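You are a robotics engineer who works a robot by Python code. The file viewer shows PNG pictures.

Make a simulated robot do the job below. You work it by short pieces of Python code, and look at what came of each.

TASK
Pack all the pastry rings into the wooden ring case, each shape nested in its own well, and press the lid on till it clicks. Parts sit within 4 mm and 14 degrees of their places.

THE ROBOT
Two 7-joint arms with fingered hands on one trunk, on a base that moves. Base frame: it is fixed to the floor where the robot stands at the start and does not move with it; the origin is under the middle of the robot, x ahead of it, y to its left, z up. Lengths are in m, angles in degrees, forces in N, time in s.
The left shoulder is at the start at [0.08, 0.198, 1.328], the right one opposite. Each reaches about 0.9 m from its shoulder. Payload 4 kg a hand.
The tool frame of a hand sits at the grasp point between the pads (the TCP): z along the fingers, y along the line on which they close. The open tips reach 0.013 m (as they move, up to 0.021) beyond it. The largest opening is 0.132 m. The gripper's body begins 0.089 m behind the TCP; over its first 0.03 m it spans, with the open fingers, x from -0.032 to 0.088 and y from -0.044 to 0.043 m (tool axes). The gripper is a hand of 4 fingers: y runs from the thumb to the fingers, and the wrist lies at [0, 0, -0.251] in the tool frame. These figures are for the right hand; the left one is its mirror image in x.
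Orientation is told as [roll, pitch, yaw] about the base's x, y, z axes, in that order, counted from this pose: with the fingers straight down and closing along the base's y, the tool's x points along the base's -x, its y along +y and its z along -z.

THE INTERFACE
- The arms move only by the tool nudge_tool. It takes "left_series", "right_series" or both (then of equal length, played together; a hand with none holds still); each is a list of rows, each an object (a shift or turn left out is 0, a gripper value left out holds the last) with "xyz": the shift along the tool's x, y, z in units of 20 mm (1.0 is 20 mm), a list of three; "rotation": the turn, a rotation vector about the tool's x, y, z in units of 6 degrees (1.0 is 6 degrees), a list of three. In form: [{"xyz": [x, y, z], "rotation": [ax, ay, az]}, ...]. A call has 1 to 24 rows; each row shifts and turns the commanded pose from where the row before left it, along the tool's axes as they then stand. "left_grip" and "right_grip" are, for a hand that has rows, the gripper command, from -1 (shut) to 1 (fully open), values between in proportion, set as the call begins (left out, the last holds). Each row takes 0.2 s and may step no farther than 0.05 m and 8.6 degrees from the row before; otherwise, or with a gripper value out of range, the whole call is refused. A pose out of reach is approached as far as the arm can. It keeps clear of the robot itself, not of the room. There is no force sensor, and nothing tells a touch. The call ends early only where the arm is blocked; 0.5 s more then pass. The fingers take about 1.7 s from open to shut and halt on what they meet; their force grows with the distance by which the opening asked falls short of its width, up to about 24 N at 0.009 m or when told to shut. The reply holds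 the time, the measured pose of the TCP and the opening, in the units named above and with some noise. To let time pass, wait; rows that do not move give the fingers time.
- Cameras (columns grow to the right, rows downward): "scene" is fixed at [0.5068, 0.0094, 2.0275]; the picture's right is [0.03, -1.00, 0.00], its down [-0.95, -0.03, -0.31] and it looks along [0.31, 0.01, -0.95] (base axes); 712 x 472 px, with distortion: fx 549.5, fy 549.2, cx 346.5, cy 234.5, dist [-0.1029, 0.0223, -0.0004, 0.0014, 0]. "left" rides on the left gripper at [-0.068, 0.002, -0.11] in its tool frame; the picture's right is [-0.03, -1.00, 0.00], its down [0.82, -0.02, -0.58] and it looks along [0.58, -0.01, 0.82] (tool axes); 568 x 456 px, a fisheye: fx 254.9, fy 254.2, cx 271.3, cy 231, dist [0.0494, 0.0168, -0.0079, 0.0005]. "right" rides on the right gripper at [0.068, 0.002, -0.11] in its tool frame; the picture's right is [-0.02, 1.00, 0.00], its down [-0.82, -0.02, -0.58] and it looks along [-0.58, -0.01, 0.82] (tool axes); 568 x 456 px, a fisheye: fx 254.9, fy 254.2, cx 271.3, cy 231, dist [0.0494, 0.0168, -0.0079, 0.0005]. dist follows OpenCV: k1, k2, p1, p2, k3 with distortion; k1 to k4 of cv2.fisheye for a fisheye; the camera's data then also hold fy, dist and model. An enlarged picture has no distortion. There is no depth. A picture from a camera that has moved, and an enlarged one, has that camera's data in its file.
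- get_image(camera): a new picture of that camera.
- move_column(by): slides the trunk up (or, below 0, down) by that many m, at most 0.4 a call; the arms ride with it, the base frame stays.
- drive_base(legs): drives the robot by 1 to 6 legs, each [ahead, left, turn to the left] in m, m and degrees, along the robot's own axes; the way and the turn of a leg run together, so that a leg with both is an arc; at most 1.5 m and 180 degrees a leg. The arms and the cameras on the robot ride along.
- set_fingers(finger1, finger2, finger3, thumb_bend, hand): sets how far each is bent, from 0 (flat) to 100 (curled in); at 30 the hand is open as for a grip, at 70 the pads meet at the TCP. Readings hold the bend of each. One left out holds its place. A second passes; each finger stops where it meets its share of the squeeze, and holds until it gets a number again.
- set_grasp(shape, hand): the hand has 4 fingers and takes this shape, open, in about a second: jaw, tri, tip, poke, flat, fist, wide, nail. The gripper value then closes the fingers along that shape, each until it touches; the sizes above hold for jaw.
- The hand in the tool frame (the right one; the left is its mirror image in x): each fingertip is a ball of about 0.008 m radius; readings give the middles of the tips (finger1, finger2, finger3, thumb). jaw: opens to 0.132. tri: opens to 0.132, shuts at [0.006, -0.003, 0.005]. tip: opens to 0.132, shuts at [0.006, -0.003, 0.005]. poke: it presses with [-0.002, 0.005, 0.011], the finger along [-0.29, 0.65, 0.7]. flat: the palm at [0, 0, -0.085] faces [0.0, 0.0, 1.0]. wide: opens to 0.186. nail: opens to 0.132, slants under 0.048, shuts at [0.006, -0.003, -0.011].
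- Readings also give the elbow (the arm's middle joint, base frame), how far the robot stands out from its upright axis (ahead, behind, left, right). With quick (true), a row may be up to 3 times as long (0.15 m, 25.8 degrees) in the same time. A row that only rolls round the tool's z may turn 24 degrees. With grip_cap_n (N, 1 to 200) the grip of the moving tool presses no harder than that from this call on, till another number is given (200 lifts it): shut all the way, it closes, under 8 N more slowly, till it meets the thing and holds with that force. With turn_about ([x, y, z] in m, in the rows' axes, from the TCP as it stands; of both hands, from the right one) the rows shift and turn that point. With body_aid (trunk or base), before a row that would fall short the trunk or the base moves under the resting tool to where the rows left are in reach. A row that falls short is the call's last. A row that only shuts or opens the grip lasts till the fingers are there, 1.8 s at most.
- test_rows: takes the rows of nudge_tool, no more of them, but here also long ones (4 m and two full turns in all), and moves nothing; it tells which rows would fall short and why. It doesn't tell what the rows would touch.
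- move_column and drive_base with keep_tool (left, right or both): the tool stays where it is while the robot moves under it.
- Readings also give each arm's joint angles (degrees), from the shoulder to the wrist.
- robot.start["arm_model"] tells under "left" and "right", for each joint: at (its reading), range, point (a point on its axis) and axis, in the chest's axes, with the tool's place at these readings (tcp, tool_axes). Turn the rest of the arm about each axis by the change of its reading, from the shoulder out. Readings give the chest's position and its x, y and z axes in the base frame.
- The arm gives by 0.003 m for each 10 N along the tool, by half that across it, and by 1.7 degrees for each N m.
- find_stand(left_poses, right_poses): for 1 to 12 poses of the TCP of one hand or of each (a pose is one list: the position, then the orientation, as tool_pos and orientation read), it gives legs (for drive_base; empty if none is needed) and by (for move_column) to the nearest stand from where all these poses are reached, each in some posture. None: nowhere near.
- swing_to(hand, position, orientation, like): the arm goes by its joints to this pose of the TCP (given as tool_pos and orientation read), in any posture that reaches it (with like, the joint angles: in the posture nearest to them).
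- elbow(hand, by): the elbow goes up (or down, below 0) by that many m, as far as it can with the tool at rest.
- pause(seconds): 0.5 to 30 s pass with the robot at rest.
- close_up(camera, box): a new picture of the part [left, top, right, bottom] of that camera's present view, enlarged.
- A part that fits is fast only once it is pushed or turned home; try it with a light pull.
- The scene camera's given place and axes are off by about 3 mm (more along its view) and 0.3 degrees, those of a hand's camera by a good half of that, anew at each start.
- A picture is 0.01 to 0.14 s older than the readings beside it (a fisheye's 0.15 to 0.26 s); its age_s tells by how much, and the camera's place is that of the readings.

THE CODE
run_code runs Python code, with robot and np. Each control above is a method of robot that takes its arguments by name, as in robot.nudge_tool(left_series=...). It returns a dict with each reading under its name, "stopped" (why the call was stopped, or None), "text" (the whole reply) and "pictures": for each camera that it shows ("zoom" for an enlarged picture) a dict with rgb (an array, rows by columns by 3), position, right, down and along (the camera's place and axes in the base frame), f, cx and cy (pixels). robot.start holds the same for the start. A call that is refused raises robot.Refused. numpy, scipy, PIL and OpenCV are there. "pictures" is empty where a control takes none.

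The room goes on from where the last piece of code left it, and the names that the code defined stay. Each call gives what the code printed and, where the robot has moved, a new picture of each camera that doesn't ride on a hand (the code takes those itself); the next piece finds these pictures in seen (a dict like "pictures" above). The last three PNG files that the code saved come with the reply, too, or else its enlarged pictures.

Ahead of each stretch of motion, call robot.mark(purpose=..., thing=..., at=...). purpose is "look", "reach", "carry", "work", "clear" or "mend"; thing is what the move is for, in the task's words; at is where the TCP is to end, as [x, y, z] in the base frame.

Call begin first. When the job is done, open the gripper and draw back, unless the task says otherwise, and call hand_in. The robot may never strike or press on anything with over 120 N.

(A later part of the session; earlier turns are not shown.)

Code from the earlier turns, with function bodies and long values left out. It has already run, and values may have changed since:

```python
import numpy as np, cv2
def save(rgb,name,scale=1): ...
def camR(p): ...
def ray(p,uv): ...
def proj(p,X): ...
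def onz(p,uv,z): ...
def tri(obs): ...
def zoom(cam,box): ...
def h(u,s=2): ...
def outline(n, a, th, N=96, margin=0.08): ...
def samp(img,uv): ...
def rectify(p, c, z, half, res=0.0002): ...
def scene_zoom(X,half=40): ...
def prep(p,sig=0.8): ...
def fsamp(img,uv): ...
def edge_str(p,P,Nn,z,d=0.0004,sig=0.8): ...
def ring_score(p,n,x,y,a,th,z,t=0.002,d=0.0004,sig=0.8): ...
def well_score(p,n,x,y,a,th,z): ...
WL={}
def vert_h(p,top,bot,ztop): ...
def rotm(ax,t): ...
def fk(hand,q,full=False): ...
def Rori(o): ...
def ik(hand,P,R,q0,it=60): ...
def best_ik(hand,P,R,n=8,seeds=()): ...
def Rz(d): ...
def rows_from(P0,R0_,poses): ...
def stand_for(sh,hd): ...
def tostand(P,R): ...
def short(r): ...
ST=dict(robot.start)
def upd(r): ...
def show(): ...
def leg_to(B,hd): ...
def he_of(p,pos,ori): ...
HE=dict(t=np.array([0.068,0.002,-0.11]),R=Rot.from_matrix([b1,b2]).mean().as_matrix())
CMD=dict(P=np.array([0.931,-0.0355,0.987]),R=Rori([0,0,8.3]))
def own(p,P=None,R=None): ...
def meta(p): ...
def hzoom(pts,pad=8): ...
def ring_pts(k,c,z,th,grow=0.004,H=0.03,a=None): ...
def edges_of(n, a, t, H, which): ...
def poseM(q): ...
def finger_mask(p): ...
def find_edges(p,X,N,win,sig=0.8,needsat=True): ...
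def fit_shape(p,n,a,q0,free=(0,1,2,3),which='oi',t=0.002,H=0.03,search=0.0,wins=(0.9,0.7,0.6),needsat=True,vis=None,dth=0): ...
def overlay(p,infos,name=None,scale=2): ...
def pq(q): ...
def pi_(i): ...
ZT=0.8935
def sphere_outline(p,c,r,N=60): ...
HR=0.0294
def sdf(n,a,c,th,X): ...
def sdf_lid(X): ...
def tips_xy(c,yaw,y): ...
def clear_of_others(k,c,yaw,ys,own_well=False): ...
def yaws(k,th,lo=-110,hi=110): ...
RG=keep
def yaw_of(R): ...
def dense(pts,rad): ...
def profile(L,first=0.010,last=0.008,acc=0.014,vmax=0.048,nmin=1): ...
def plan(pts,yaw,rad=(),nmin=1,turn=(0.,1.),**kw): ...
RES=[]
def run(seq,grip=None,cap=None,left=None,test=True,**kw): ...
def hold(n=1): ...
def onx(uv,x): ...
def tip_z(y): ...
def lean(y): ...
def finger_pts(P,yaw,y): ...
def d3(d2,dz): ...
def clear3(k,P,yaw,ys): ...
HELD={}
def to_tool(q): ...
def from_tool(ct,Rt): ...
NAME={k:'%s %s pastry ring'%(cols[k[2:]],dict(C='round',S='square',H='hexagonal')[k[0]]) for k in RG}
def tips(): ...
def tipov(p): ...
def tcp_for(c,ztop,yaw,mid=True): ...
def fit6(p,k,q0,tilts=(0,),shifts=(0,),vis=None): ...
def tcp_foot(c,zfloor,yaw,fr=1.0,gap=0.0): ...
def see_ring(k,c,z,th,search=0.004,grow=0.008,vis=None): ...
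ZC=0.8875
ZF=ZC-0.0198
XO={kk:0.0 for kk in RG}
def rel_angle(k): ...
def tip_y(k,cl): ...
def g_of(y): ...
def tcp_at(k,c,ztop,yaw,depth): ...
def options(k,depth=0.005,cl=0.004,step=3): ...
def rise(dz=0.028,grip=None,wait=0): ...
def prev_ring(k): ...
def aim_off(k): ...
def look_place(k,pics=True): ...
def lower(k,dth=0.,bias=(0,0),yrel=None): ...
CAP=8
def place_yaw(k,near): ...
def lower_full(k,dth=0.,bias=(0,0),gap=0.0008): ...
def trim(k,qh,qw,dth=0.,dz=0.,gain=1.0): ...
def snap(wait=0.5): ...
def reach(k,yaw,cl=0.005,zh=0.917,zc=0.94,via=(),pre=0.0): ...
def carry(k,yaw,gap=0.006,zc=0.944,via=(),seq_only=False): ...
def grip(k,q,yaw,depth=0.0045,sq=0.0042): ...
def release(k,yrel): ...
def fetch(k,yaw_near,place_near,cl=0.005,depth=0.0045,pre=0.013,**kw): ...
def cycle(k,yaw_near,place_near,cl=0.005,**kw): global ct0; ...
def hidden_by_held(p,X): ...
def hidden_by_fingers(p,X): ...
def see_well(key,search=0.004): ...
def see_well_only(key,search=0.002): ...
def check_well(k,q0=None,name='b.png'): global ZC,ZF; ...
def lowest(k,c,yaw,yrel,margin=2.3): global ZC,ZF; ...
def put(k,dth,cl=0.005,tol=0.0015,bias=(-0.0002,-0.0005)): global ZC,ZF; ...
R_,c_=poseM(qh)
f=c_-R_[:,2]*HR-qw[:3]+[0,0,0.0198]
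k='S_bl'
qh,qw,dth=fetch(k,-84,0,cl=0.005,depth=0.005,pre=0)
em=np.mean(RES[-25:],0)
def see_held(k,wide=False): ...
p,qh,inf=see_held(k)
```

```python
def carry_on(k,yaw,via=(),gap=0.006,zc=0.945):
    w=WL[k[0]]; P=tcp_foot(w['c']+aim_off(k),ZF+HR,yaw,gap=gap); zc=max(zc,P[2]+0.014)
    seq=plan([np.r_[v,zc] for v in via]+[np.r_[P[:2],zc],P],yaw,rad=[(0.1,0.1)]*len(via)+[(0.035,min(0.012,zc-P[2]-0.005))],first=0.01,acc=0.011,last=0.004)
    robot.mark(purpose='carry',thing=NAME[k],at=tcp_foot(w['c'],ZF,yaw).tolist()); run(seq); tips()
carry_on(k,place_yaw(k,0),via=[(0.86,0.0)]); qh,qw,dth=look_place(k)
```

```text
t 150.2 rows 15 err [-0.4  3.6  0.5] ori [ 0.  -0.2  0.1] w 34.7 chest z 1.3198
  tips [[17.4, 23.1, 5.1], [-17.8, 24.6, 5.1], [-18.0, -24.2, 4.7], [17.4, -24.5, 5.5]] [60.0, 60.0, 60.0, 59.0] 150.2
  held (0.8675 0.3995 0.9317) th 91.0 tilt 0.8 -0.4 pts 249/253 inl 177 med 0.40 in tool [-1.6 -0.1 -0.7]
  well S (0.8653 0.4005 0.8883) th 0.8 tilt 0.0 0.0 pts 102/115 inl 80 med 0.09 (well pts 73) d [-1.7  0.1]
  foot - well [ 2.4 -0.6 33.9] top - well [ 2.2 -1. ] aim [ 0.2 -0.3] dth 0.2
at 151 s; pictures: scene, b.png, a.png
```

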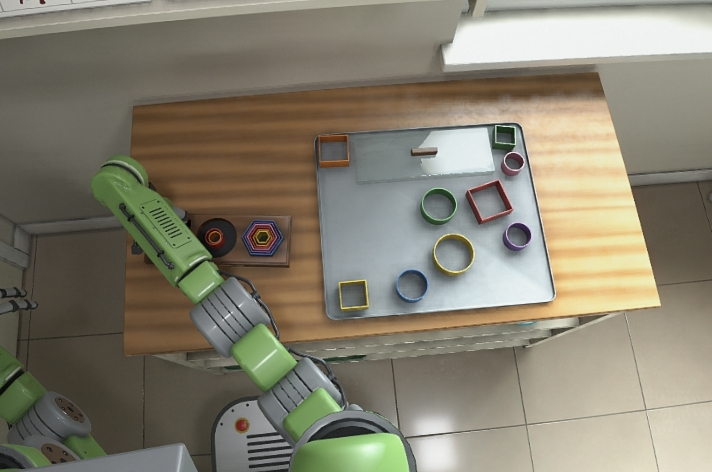

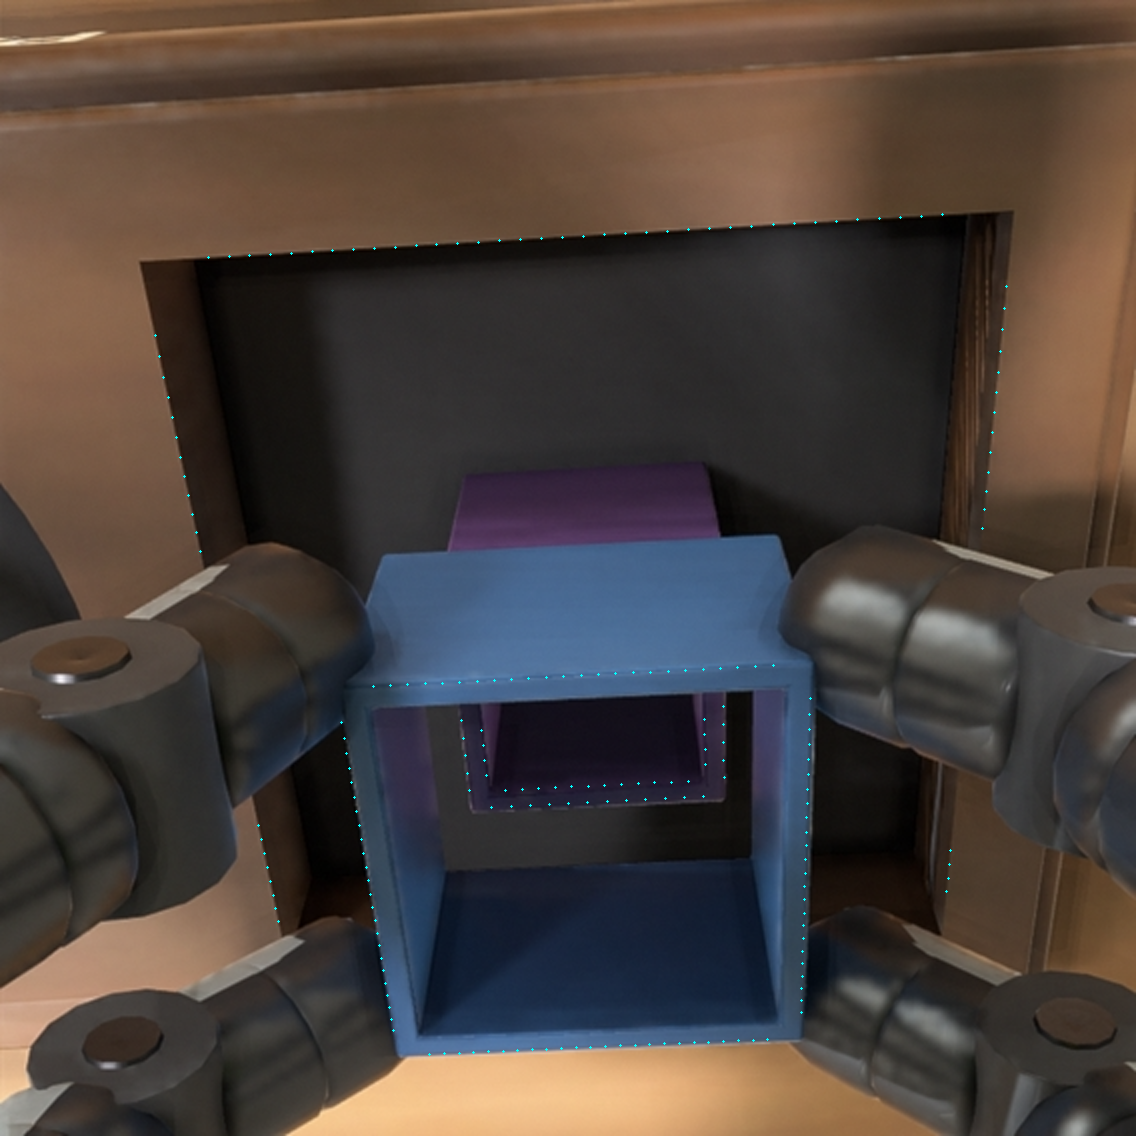

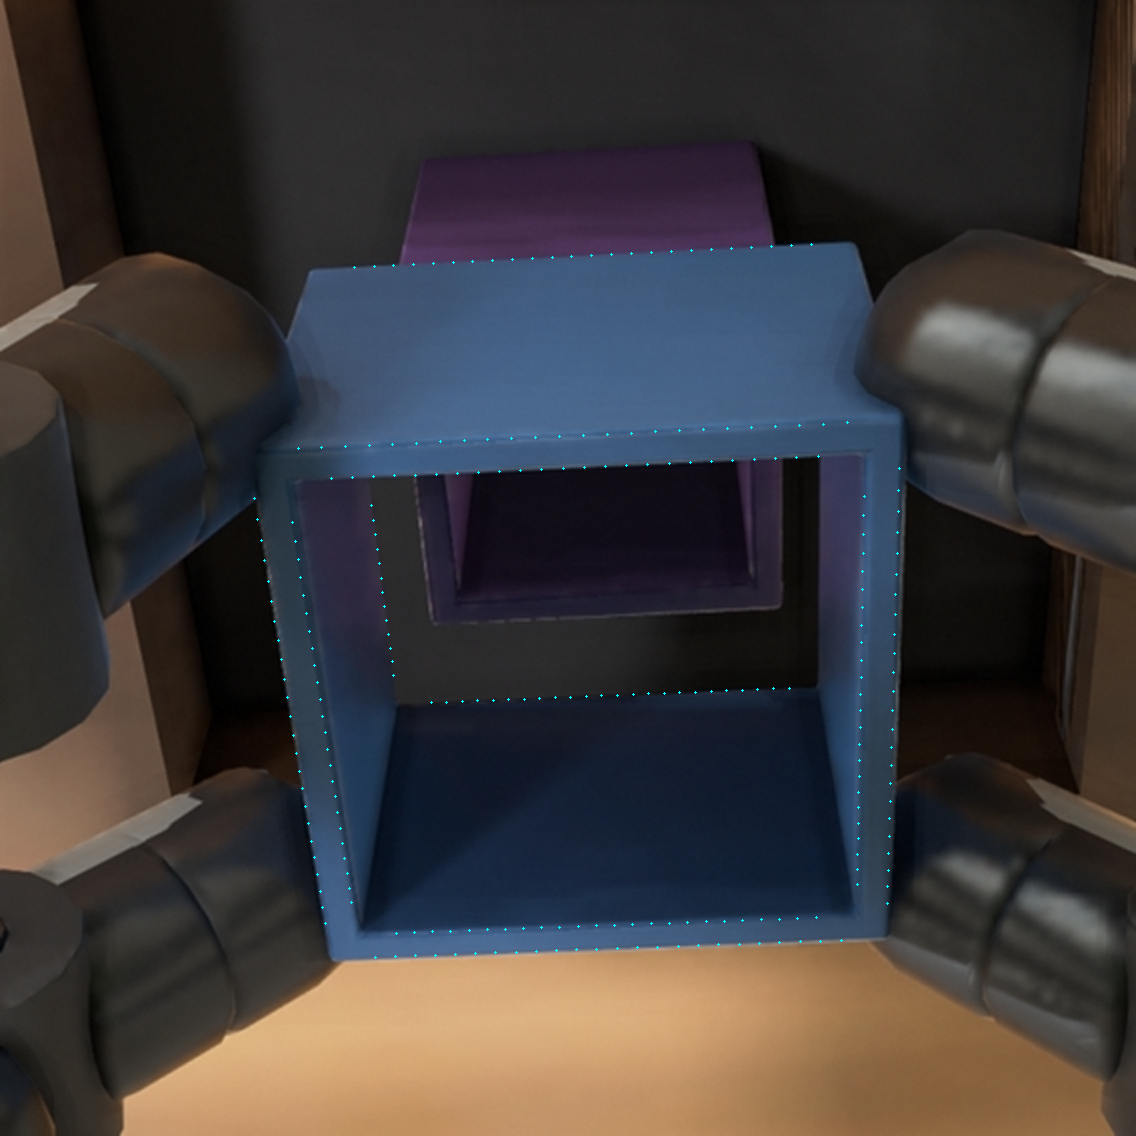

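```python
RG['S_pu']['off']=np.array([0.0008,-0.0006])
_cw=check_well
def check_well(k,q0=None,name='b.png'):
    _cw(k,q0,name); key=k[0]; cam=CMD['P']+CMD['R']@HE['t']
    for j,r in RG.items():
        if r['at']=='well' and j[0]==key and abs(r['z']-ZC-0.0094)<0.0016:
            d=np.r_[r['c'],r['z']]-cam; sh=d[:2]*((ZC+0.0094-r['z'])/d[2]); r['off']=r['off']+sh; r['c']=r['c']+sh
    print('    seated offs',{j:(r['off']*1e3).round(1).tolist() for j,r in RG.items() if r['at']=='well' and j[0]==key})
ct0=HELD['pose'][0].copy(); put(k,dth,cl=0.004,bias=(0,-0.0003))
```

```text
move [ -1.9   0.1 -32.4] drop 1.2 (np.float64(3.3), 'case')
  t 152.4 rows 6 err [-1.9  3.4 -0.5] ori [ 0.1 -0.2  0.3] w 34.9 chest z 1.3198
  held (0.8659 0.3996 0.8985) th 90.2 tilt -0.4 -0.1 pts 175/253 inl 125 med 0.22 in tool [-2.  -0.2  0.1]
  well S (0.8660 0.3987 0.8882) th 0.6 tilt 0.0 0.0 pts 174/180 inl 138 med 0.40 (well pts 84) d [ 0.7 -1.8]
  foot - well [-0.   0.6  0.7] top - well [-0.1  0.8] aim [ 0.4 -0.3] dth -0.3
  t 154.8 rows 1 err [-1.6  3.  -0.5] ori [ 0.  -0.2  0.3] w 44.6 chest z 1.3198
  tips [[17.7, 30.1, 6.3], [-17.7, 30.4, 5.5], [-18.0, -29.7, 4.9], [17.7, -29.5, 5.6]] [56.0, 57.0, 57.0, 56.0] 154.8
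  well S (0.8661 0.3988 0.8882) th 0.5 tilt 0.0 0.0 pts 180/187 inl 140 med 0.37 (well pts 90) d [0.1 0.1]
    S_pu off [ 0.2 -0.5] above case 10.7 dth 0.1 pts 178/192 inl 133 med 0.31
    S_bl off [-1.1  1.1] above case 10.3 dth 0.3 pts 186/192 inl 147 med 0.45
    seated offs {'S_pu': [1.0, -0.5], 'S_bl': [-0.5, 1.0]}
at 155 s; pictures: scene, a.png, b.png
```

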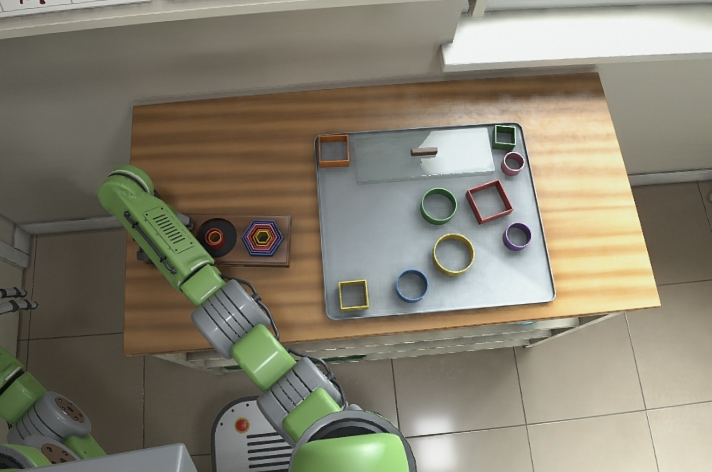

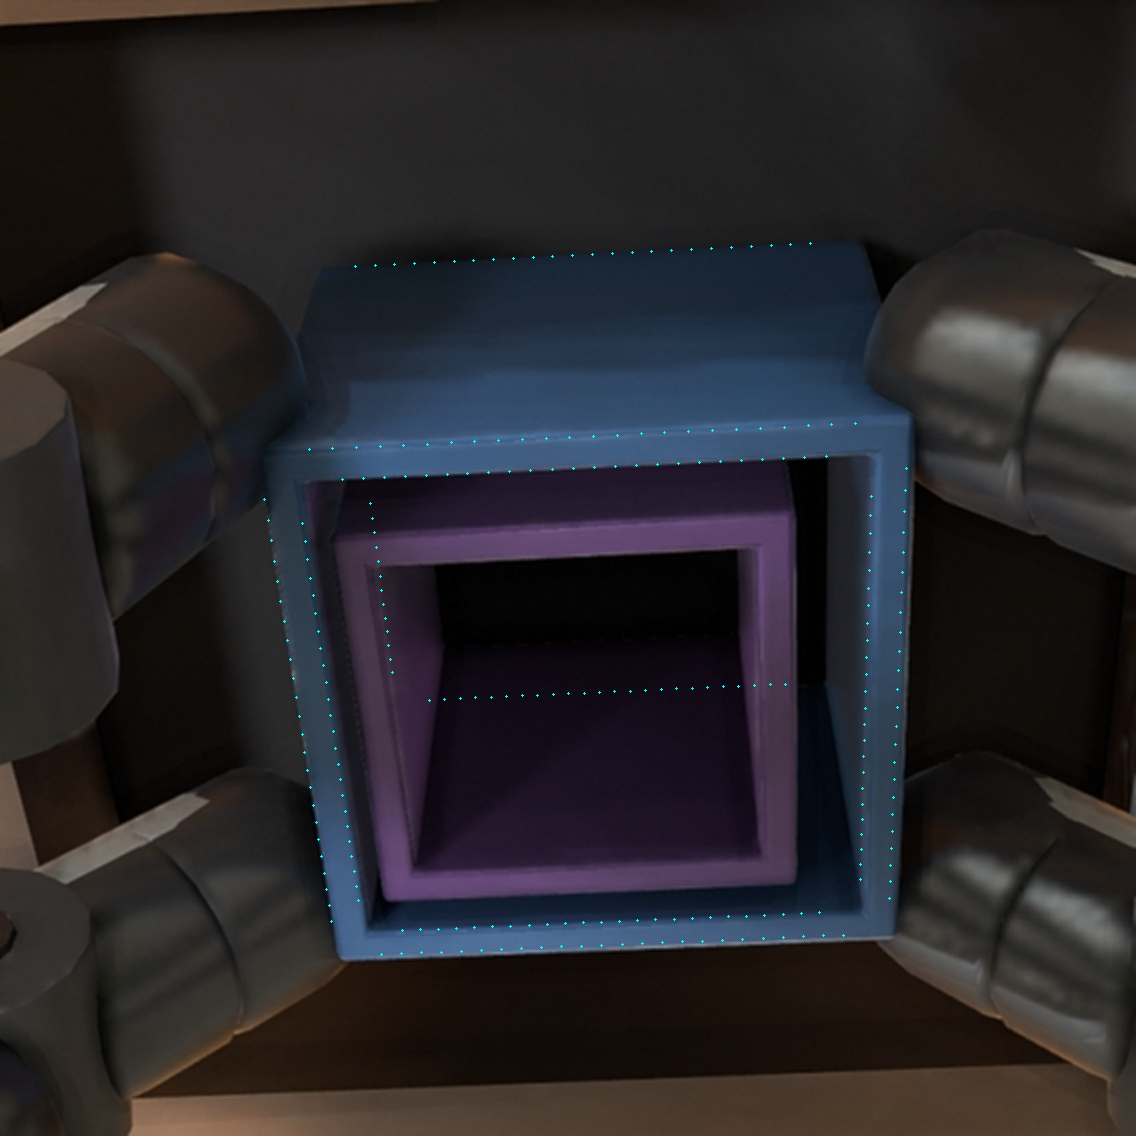

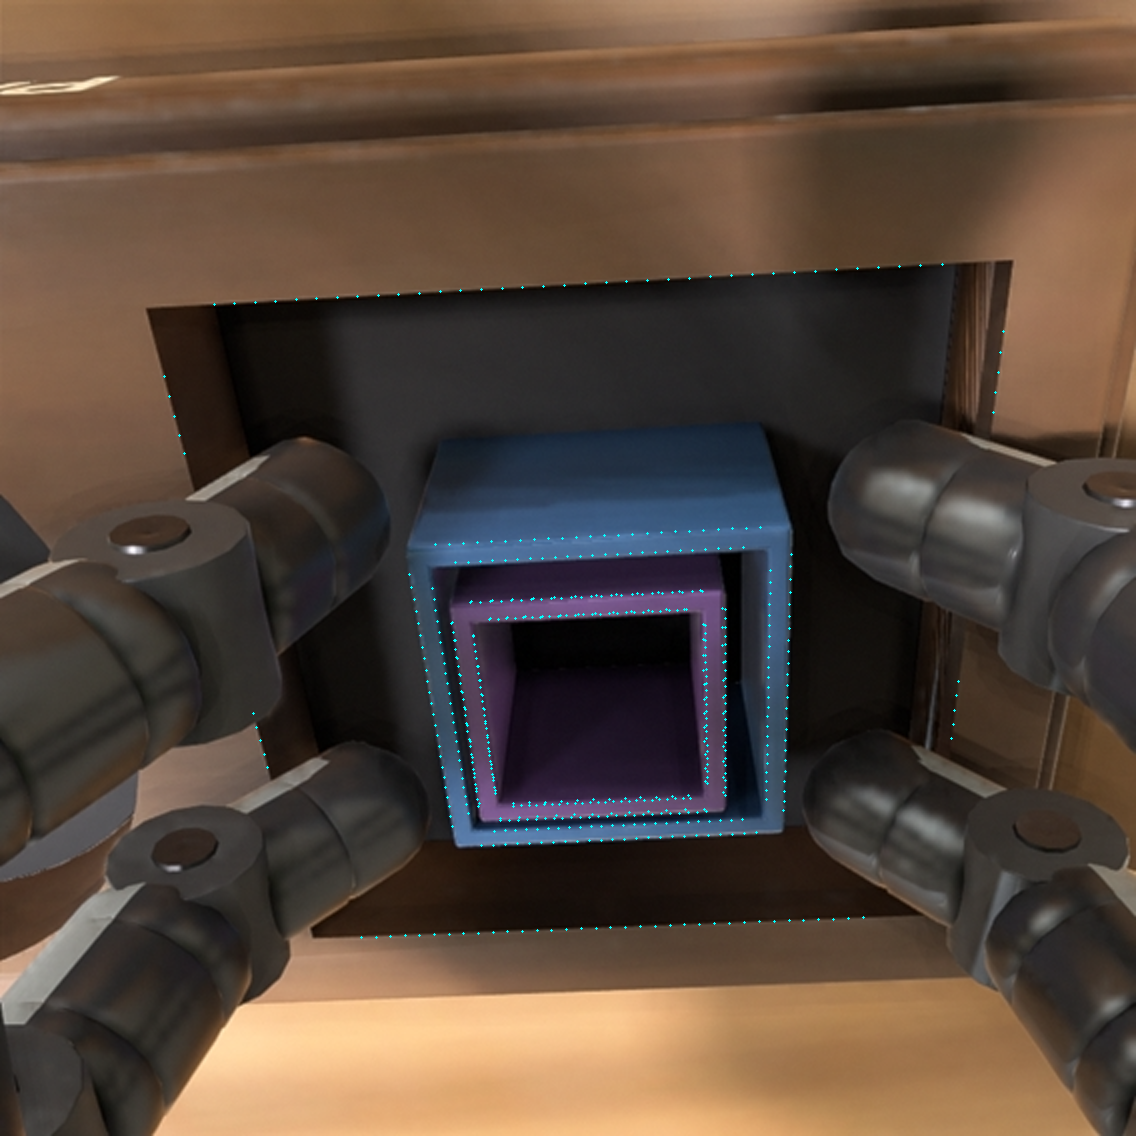

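```python
for xo in (0.018,-0.018,0): XO['C_pk']=xo; options('C_pk',step=2)
options('S_gr'); options('C_pu')
sh2=np.array([0.540,-0.215]); hd=37; B=stand_for(sh2,hd); print(B,[ (j,round(float(np.linalg.norm(c-sh2)),3)) for j,c in (('S_gr',RG['S_gr']['c']),('C_pk',RG['C_pk']['c']),('WC',WL['C']['c']),('C_pu',RG['C_pu']['c']))])
rise(0.045)
def drive(B,hd,thing,purpose='reach'):
    x0,y0,h0=ST['robot x, y, heading']; leg=leg_to(B,hd); print('  leg',leg)
    Pn=np.r_[B,0]+Rz(hd-h0)@(CMD['P']-[x0,y0,0]); robot.mark(purpose=purpose,thing=thing,at=Pn.tolist())
    r=upd(robot.drive_base(legs=[leg])); x1,y1,h1=ST['robot x, y, heading']; em=np.mean(RES[-15:],0)
    Pn=np.r_[x1,y1,0]+Rz(h1-h0)@(CMD['P']+em-[x0,y0,0])-em
    CMD['P']=Pn; CMD['yaw']+=h1-h0; CMD['R']=Rori([0,0,CMD['yaw']])
    print('  base',ST['robot x, y, heading'],'err',((np.array(ST['right_tool_pos'])-Pn)*1e3).round(1),'ori',np.round(np.array(ST['right_orientation'])-[0,0,CMD['yaw']],1),'tcp',Pn.round(3),'t',ST['time_s'])
    print('  shoulder',(np.array([x1,y1])+(Rz(h1)@[0.077,-0.198,0])[:2]).round(3))
    return r
r=drive(B,hd,NAME['C_pk']+' (step to the far rings)')
```

```text
C_pk xo 0.018 y contact 31.3 open 35.3 [(-130, 12.0, 'S_rd'), (-120, 8.2, 'S_gr'), (-110, 1.7, 'S_gr'), (-100, -2.9, 'S_gr'), (-90, -3.1, 'S_gr'), (-80, -2.2, 'S_gr'), (-70, -0.3, 'S_gr'), (-60, -2.1, 'S_gr'), (-50, -9.9, 'S_gr'), (-40, -12.4, 'S_gr'), (-30, -12.4, 'S_gr'), (-20, -9.9, 'S_gr'), (-10, -5.2, 'S_gr'), (0, 0.8, 'S_gr'), (10, -0.0, 'lid'), (20, -4.7, 'lid'), (30, -7.3, 'S_gr'), (40, -10.5, 'S_gr'), (50, -12.4, 'S_gr'), (60, -12.4, 'S_gr'), (70, -9.9, 'S_gr'), (80, -6.6, 'S_gr'), (90, -3.1, 'S_gr'), (100, -2.2, 'S_gr'), (110, -5.2, 'lid'), (120, -6.9, 'lid'), (130, -6.9, 'lid')]
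C_pk xo -0.018 y contact 31.3 open 35.3 [(-130, -12.4, 'S_gr'), (-120, -12.4, 'S_gr'), (-110, -9.9, 'S_gr'), (-100, -6.6, 'S_gr'), (-90, -3.1, 'S_gr'), (-80, -2.2, 'S_gr'), (-70, -5.2, 'lid'), (-60, -6.9, 'lid'), (-50, -6.9, 'lid'), (-40, -6.9, 'lid'), (-30, -6.9, 'lid'), (-20, -6.9, 'lid'), (-10, 0.9, 'lid'), (0, 2.0, 'S_rd'), (10, -0.2, 'S_rd'), (20, 2.8, 'lid'), (30, 4.6, 'lid'), (40, 8.1, 'lid'), (50, 12.0, 'S_rd'), (60, 8.2, 'S_gr'), (70, 1.7, 'S_gr'), (80, -2.9, 'S_gr'), (90, -3.1, 'S_gr'), (100, -2.2, 'S_gr'), (110, -0.3, 'S_gr'), (120, -2.1, 'S_gr'), (130, -9.9, 'S_gr')]
C_pk xo 0 y contact 25.5 open 30.3 [(-130, -2.4, 'S_gr'), (-120, -3.3, 'S_gr'), (-110, -2.7, 'S_gr'), (-100, -1.1, 'S_gr'), (-90, 1.4, 'S_gr'), (-80, 0.2, 'S_gr'), (-70, -3.3, 'S_gr'), (-60, -3.2, 'S_gr'), (-50, -2.1, 'S_gr'), (-40, 0.2, 'S_gr'), (-30, 2.2, 'lid'), (-20, 1.9, 'lid'), (-10, 2.5, 'lid'), (0, 4.2, 'lid'), (10, 4.9, 'lid'), (20, 2.9, 'lid'), (30, 2.0, 'lid'), (40, 2.0, 'lid'), (50, -2.4, 'S_gr'), (60, -3.3, 'S_gr'), (70, -2.7, 'S_gr'), (80, -1.1, 'S_gr'), (90, 1.4, 'S_gr'), (100, 0.2, 'S_gr'), (110, -3.3, 'S_gr'), (120, -3.2, 'S_gr'), (130, -2.1, 'S_gr')]
S_gr xo 0.0 y contact 31.3 open 35.3 [(-93, -3.1, 'C_pk'), (-3, -6.9, 'lid'), (87, -3.1, 'C_pk')]
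C_pu xo 0.0 y contact 31.5 open 36.0 [(-130, 18.4, 'S_rd'), (-115, 10.0, 'S_rd'), (-100, 6.8, 'S_rd'), (-85, 6.7, 'S_rd'), (-70, 9.3, 'S_rd'), (-55, 7.2, 'S_rd'), (-40, 6.5, 'S_rd'), (-25, 8.7, 'S_rd'), (-10, 13.7, 'S_rd'), (5, 21.2, 'S_rd'), (20, 30.6, 'S_rd'), (35, 27.4, 'S_rd'), (50, 18.4, 'S_rd'), (65, 10.0, 'S_rd'), (80, 6.8, 'S_rd'), (95, 6.7, 'S_rd'), (110, 9.3, 'S_rd'), (125, 7.2, 'S_rd')]
[ 0.35934569 -0.10320993] [('S_gr', 0.61), ('C_pk', 0.549), ('WC', 0.609), ('C_pu', 0.382)]
  t 155.9 rows 4 err [-0.9  3.7  2.2] ori [ 0.1 -0.2  0.3] w 44.6 chest z 1.325
  leg [-0.086, -0.27, 28.7]
  base [0.3622, -0.1012, 36.7] err [-0.7 -1.8  0.9] ori [ 0.1 -0.2  0.5] tcp [0.72  0.347 0.944] t 158.5
  shoulder [ 0.542 -0.214]
at 158 s; pictures: scene
```

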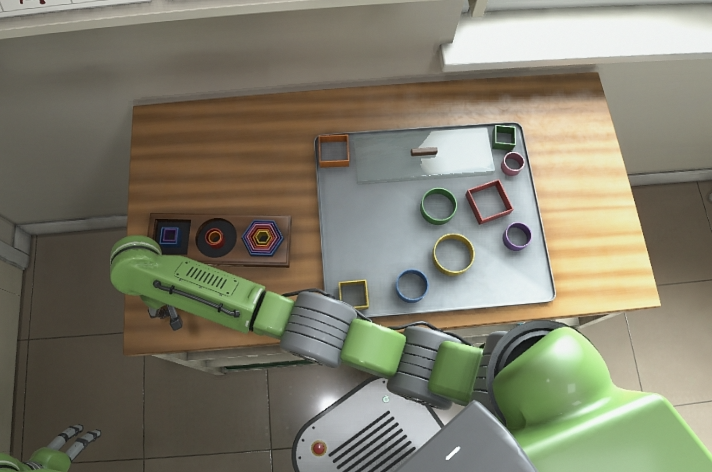

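```python
CMD['P']=CMD['P']+[-0.0007,-0.004,0.0]; CMD['yaw']+=0.2; CMD['R']=Rori([0,0,CMD['yaw']])
k='C_pk'; XO[k]=0.018
def reach(k,yaw,cl=0.005,zh=0.917,zc=0.94,via=(),pre=0.0):
    r=RG[k]; P=tcp_at(k,r['c'],ZT,yaw,0.005); Pg=P.copy(); P[2]=zh; nxt=np.array(via[0]) if len(via) else P[:2]; d=nxt-CMD['P'][:2]; d/=np.linalg.norm(d)
    if pre: pts=[np.r_[CMD['P'][:2],zc]]; rad=[(zc-CMD['P'][2]-pre,0.04)]
    else: pts=[np.r_[CMD['P'][:2]+0.05*d,zc]]; rad=[(0.03,0.03)]
    seq=plan(pts+[np.r_[v,zc] for v in via]+[np.r_[P[:2],zc],P],yaw,rad=rad+[(0.2,0.2)]*len(via)+[(0.04,zc-zh-0.006)],first=0.009 if pre else 0.012,acc=0.012,last=0.004)
    robot.mark(purpose='reach',thing=NAME[k],at=Pg.tolist())
    run(seq,grip=g_of(tip_y(k,cl)),cap=CAP); snap()
    p,q,inf=see_ring(k,r['c'],ZT,r['th'],search=0.007,grow=0.014); return p,q,inf
P=tcp_at(k,RG[k]['c'],ZT,-130,0.005)
seq=plan([[0.98,0.02,0.942],np.r_[P[:2],0.94],np.r_[P[:2],0.917]],-130,rad=[(0.2,0.2),(0.04,0.017)],first=0.012,acc=0.012,last=0.004); print(len(seq))
if len(seq)>24:
    def plan(pts,yaw,rad=(),nmin=1,turn=(0.,1.),**kw):
        D=dense([CMD['P']]+list(pts),rad); seg=np.linalg.norm(np.diff(D,axis=0),axis=1); L=seg.sum(); dy=yaw-CMD['yaw']
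        hl=np.r_[0,np.cumsum(np.linalg.norm(np.diff(D[:,:2],axis=0),axis=1))]; u=np.linspace(0,1,len(D))
        for n in range(nmin,40):
            f=profile(L,nmin=n,**kw); P=np.stack([np.interp(f,u,D[:,j]) for j in range(3)],1)
            if hl[-1]>0.02:
                dh=np.diff(np.r_[0,np.interp(f,u,hl)]); w=np.minimum(dh,0.012)*(dh>0.0005)
            else: w=np.diff(np.r_[0,f])
            Y=CMD['yaw']+dy*np.cumsum(w)/w.sum()
            if np.abs(np.diff(np.r_[CMD['yaw'],Y])).max()<=8.45: return [(p,y) for p,y in zip(P,Y)]
    seq=plan([[0.98,0.02,0.942],np.r_[P[:2],0.94],np.r_[P[:2],0.917]],-130,rad=[(0.2,0.2),(0.04,0.017)],first=0.012,acc=0.012,last=0.004); print(len(seq))
p,q,inf=reach(k,-130,via=[(0.98,0.02)]); tips(); overlay(p,[inf]+tipov(p),'a.png',scale=1); save(robot.get_image(camera='right')['pictures']['right']['rgb'],'b.png',2)
```

```text
21
  t 163.2 rows 21 err [4.9 2.5 1.8] ori [0.  0.1 0.1] w 57.1 chest z 1.3236
  ring C_pk (1.0647 -0.3655 0.8915) th 0.0 tilt 0.0 0.0 pts 191/192 inl 181 med 0.43 d [-3.7 -2. ]
  tips [[17.7, 36.2, 5.3], [-18.9, 35.1, 5.0], [-18.3, -36.0, 4.4], [18.4, -37.1, 5.5]] [53.0, 53.0, 53.0, 52.0] 163.7
at 164 s; pictures: scene, a.png, b.png
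```

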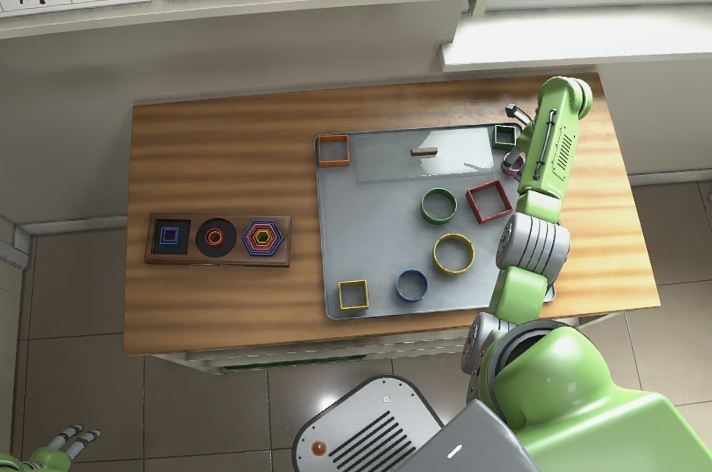

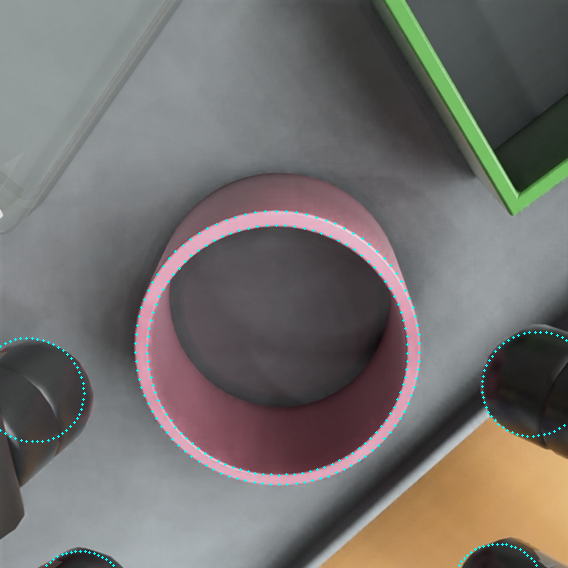

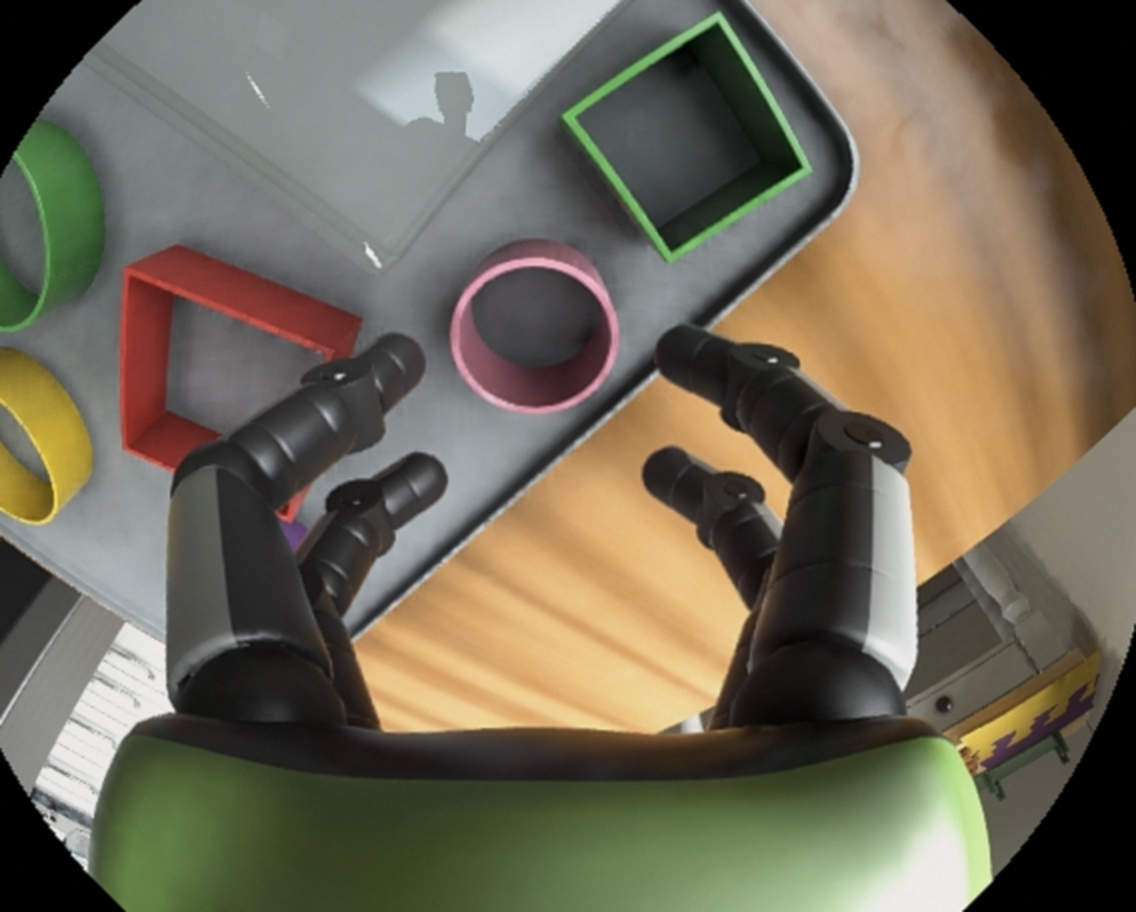

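```python
def carry(k,yaw,gap=0.006,zc=0.944,via=(),seq_only=False):
    w=WL[k[0]]; zf=(ZF+HR if prev_ring(k) else ZF+0.012)
    P=tcp_foot(w['c']+aim_off(k),zf,yaw,gap=gap); zc=max(zc,P[2]+0.014)
    pts=[np.r_[CMD['P'][:2],zc]]+[np.r_[v,zc] for v in via]+[np.r_[P[:2],zc],P]
    seq=plan(pts,yaw,rad=[(zc-CMD['P'][2]-0.033,0.03)]+[(0.2,0.2)]*len(via)+[(0.035,min(0.012,zc-P[2]-0.005))],first=0.008,acc=0.011,last=0.004)
    if seq_only: return seq
    robot.mark(purpose='carry',thing=NAME[k],at=tcp_foot(w['c'],ZF,yaw).tolist())
    run(seq); RG[k]['at']='hand'; tips()
_,qj,ij=see_ring('S_gr',RG['S_gr']['c']+(q[:2]-RG[k]['c']),ZT,RG['S_gr']['th']); SGR=qj.copy()
p,qh,inf=grip(k,q,-130,depth=0.005); overlay(p,[inf]+tipov(p),'c.png',scale=1)
ct=HELD['pose'][0]; assert inf['inl']>110 and abs(ct[1])<0.003 and abs(ct[0]-XO[k])<0.003 and -0.003<ct[2]<0.003 and np.degrees(np.hypot(*qh[4:6]))<3
carry(k,-70); qh,qw,dth=look_place(k)
```

```text
ring S_gr (1.1324 -0.3497 0.8909) th -3.4 tilt 0.0 0.0 pts 192/192 inl 187 med 0.31 d [ 0.3 -0.3]
  clearance (np.float64(10.2), 'S_rd')
  t 165.5 rows 4 err [1.8 5.1 2.1] ori [0.1 0.1 0.2] w 57.1 chest z 1.3205
  t 166.6 rows 1 err [1.7 5.1 1.7] ori [0.  0.1 0.2] w 42.4 chest z 1.3205
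  tips [[16.9, 29.2, 5.5], [-17.6, 22.2, 2.5], [-18.3, -22.0, 3.1], [17.9, -30.2, 5.1]] [58.0, 62.0, 62.0, 56.0] 166.6
  want y 31.3
  held (1.0638 -0.3663 0.8919) th -0.0 tilt -0.2 -0.5 pts 255/260 inl 217 med 0.43 in tool [16.8 -0.1 -0.4]
  t 171.8 rows 20 err [ 2.   4.3 -0.3] ori [0.2 0.1 0.1] w 39.4 chest z 1.3205
  tips [[16.9, 29.2, 5.5], [-17.9, 19.4, 3.4], [-18.6, -19.0, 2.6], [17.9, -30.2, 5.1]] [57.0, 64.0, 64.0, 57.0] 171.8
  held (0.8647 0.3014 0.9331) th 60.0 tilt 0.6 0.3 pts 247/258 inl 174 med 0.56 in tool [16.9  0.3  0. ]
  well C (0.8630 0.2967 0.8881) th 0.8 tilt 0.0 0.0 pts 199/225 inl 144 med 0.49 (well pts 83) d [-2.2 -3.4]
  foot - well [ 1.5  5.  35.4] top - well [1.7 4.7] aim [-0.6  1.2] dth 0.0
at 172 s; pictures: scene, c.png, b.png, a.png
```

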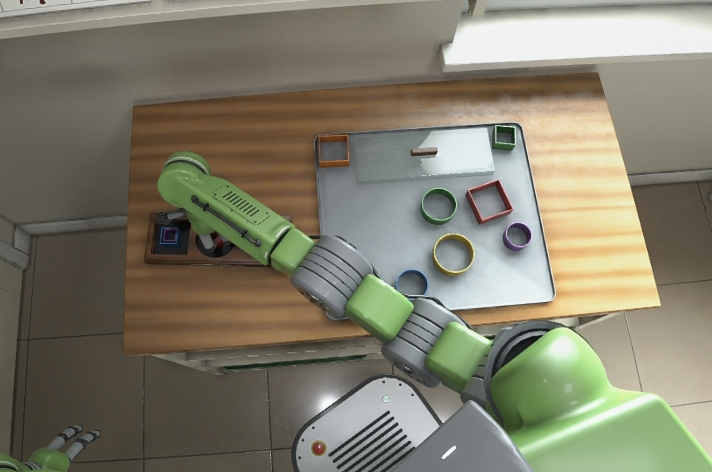

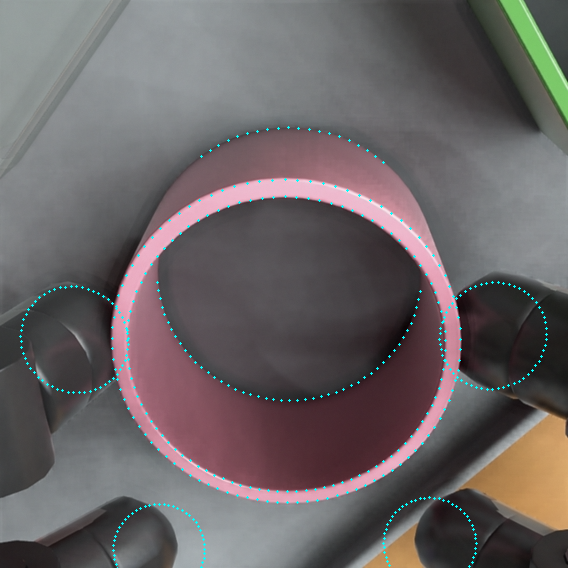

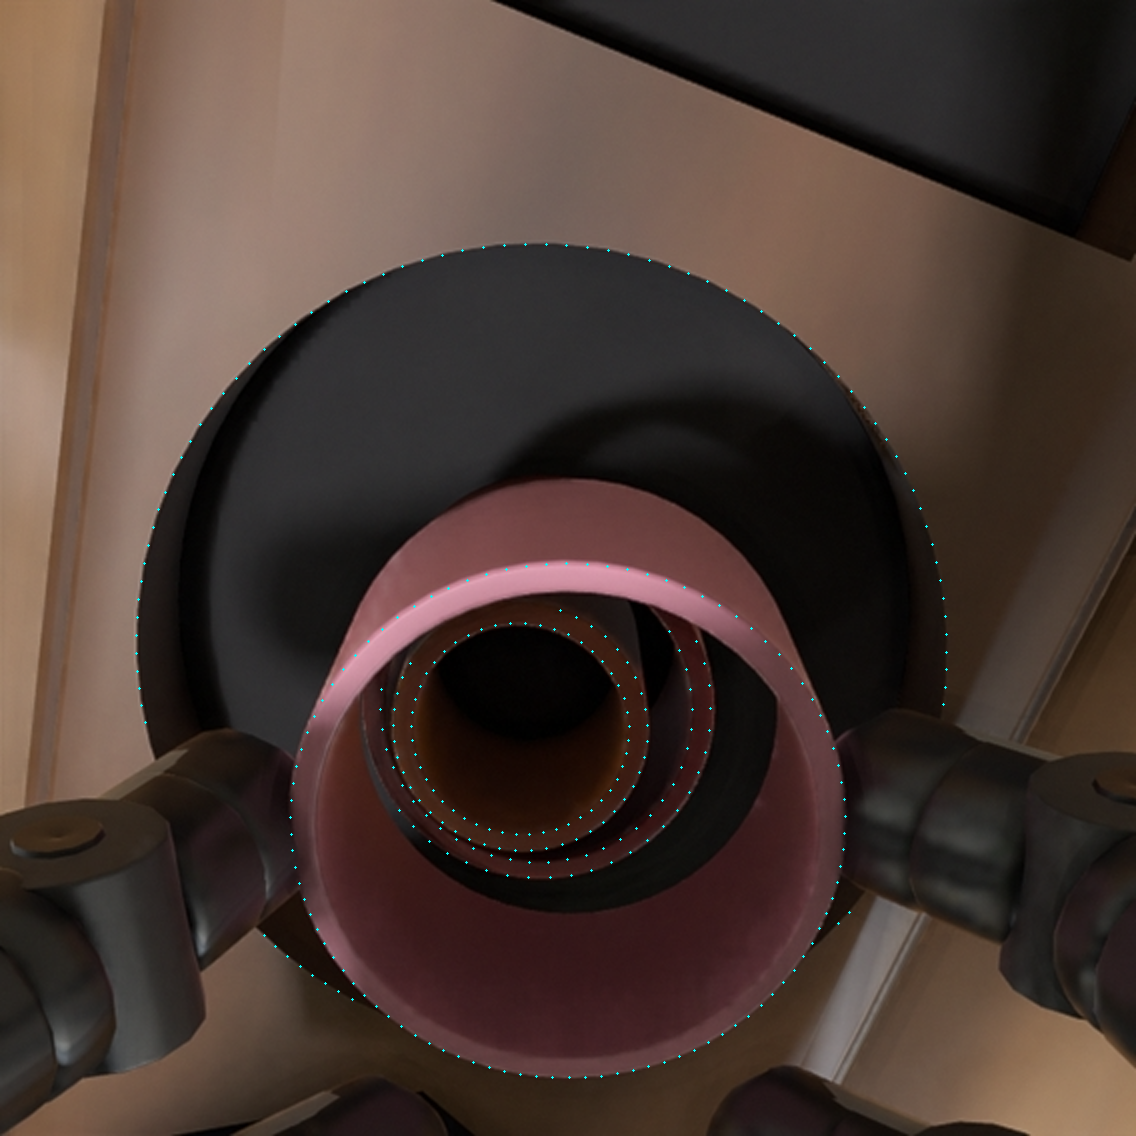

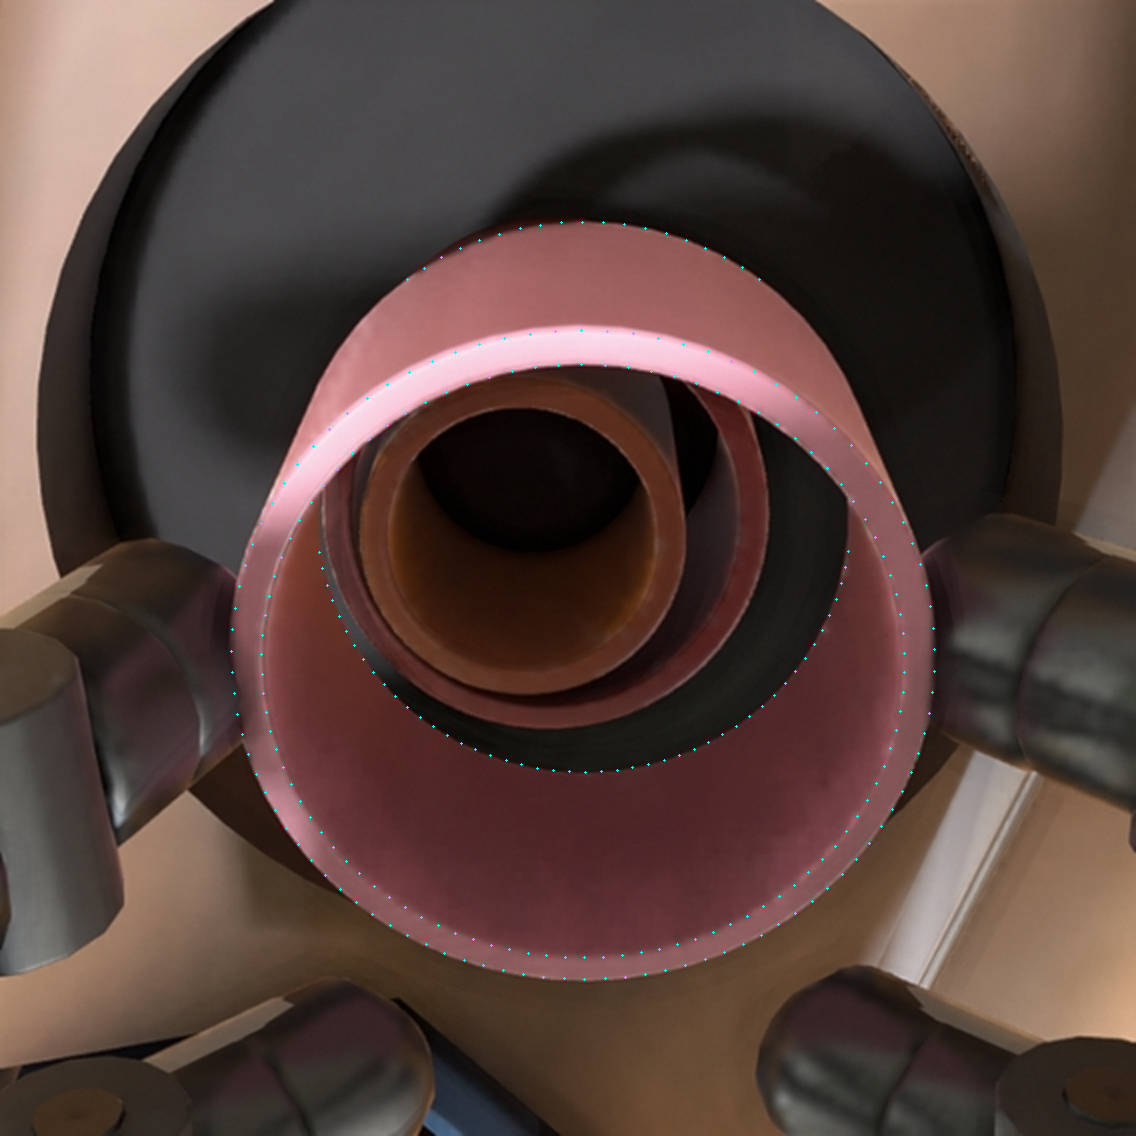

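```python
ct0=HELD['pose'][0].copy(); w=WL['C']; ZC=w['z']; ZF=ZC-0.0198
P=tcp_foot(w['c']+aim_off(k),ZF,-70,fr=0.7,gap=0.002); P1=np.r_[P[:2],CMD['P'][2]-0.0015]
f=profile(P1[2]-P[2],first=0.004,last=0.005,acc=0.005,vmax=0.011)
robot.mark(purpose='carry',thing=NAME[k],at=P.tolist())
run([(P1,-70)]+[(P1+(P-P1)*s,-70) for s in f]); qh,qw,dth=look_place(k)
```

```text
t 174.0 rows 6 err [-1.1  4.6  2.6] ori [0.2 0.1 0.2] w 39.5 chest z 1.3165
  held (0.8624 0.2977 0.9001) th 60.0 tilt 0.7 0.2 pts 222/258 inl 130 med 0.75 in tool [16.9  0.2 -0.2]
  well C (0.8666 0.2970 0.8860) th 0.8 tilt 0.0 0.0 pts 236/265 inl 179 med 0.52 (well pts 90) d [3.6 0.2]
  foot - well [-4.3  1.1  4.5] top - well [-4.2  0.7] aim [-0.6  1.2] dth 0.0
at 175 s; pictures: scene, b.png, a.png
```

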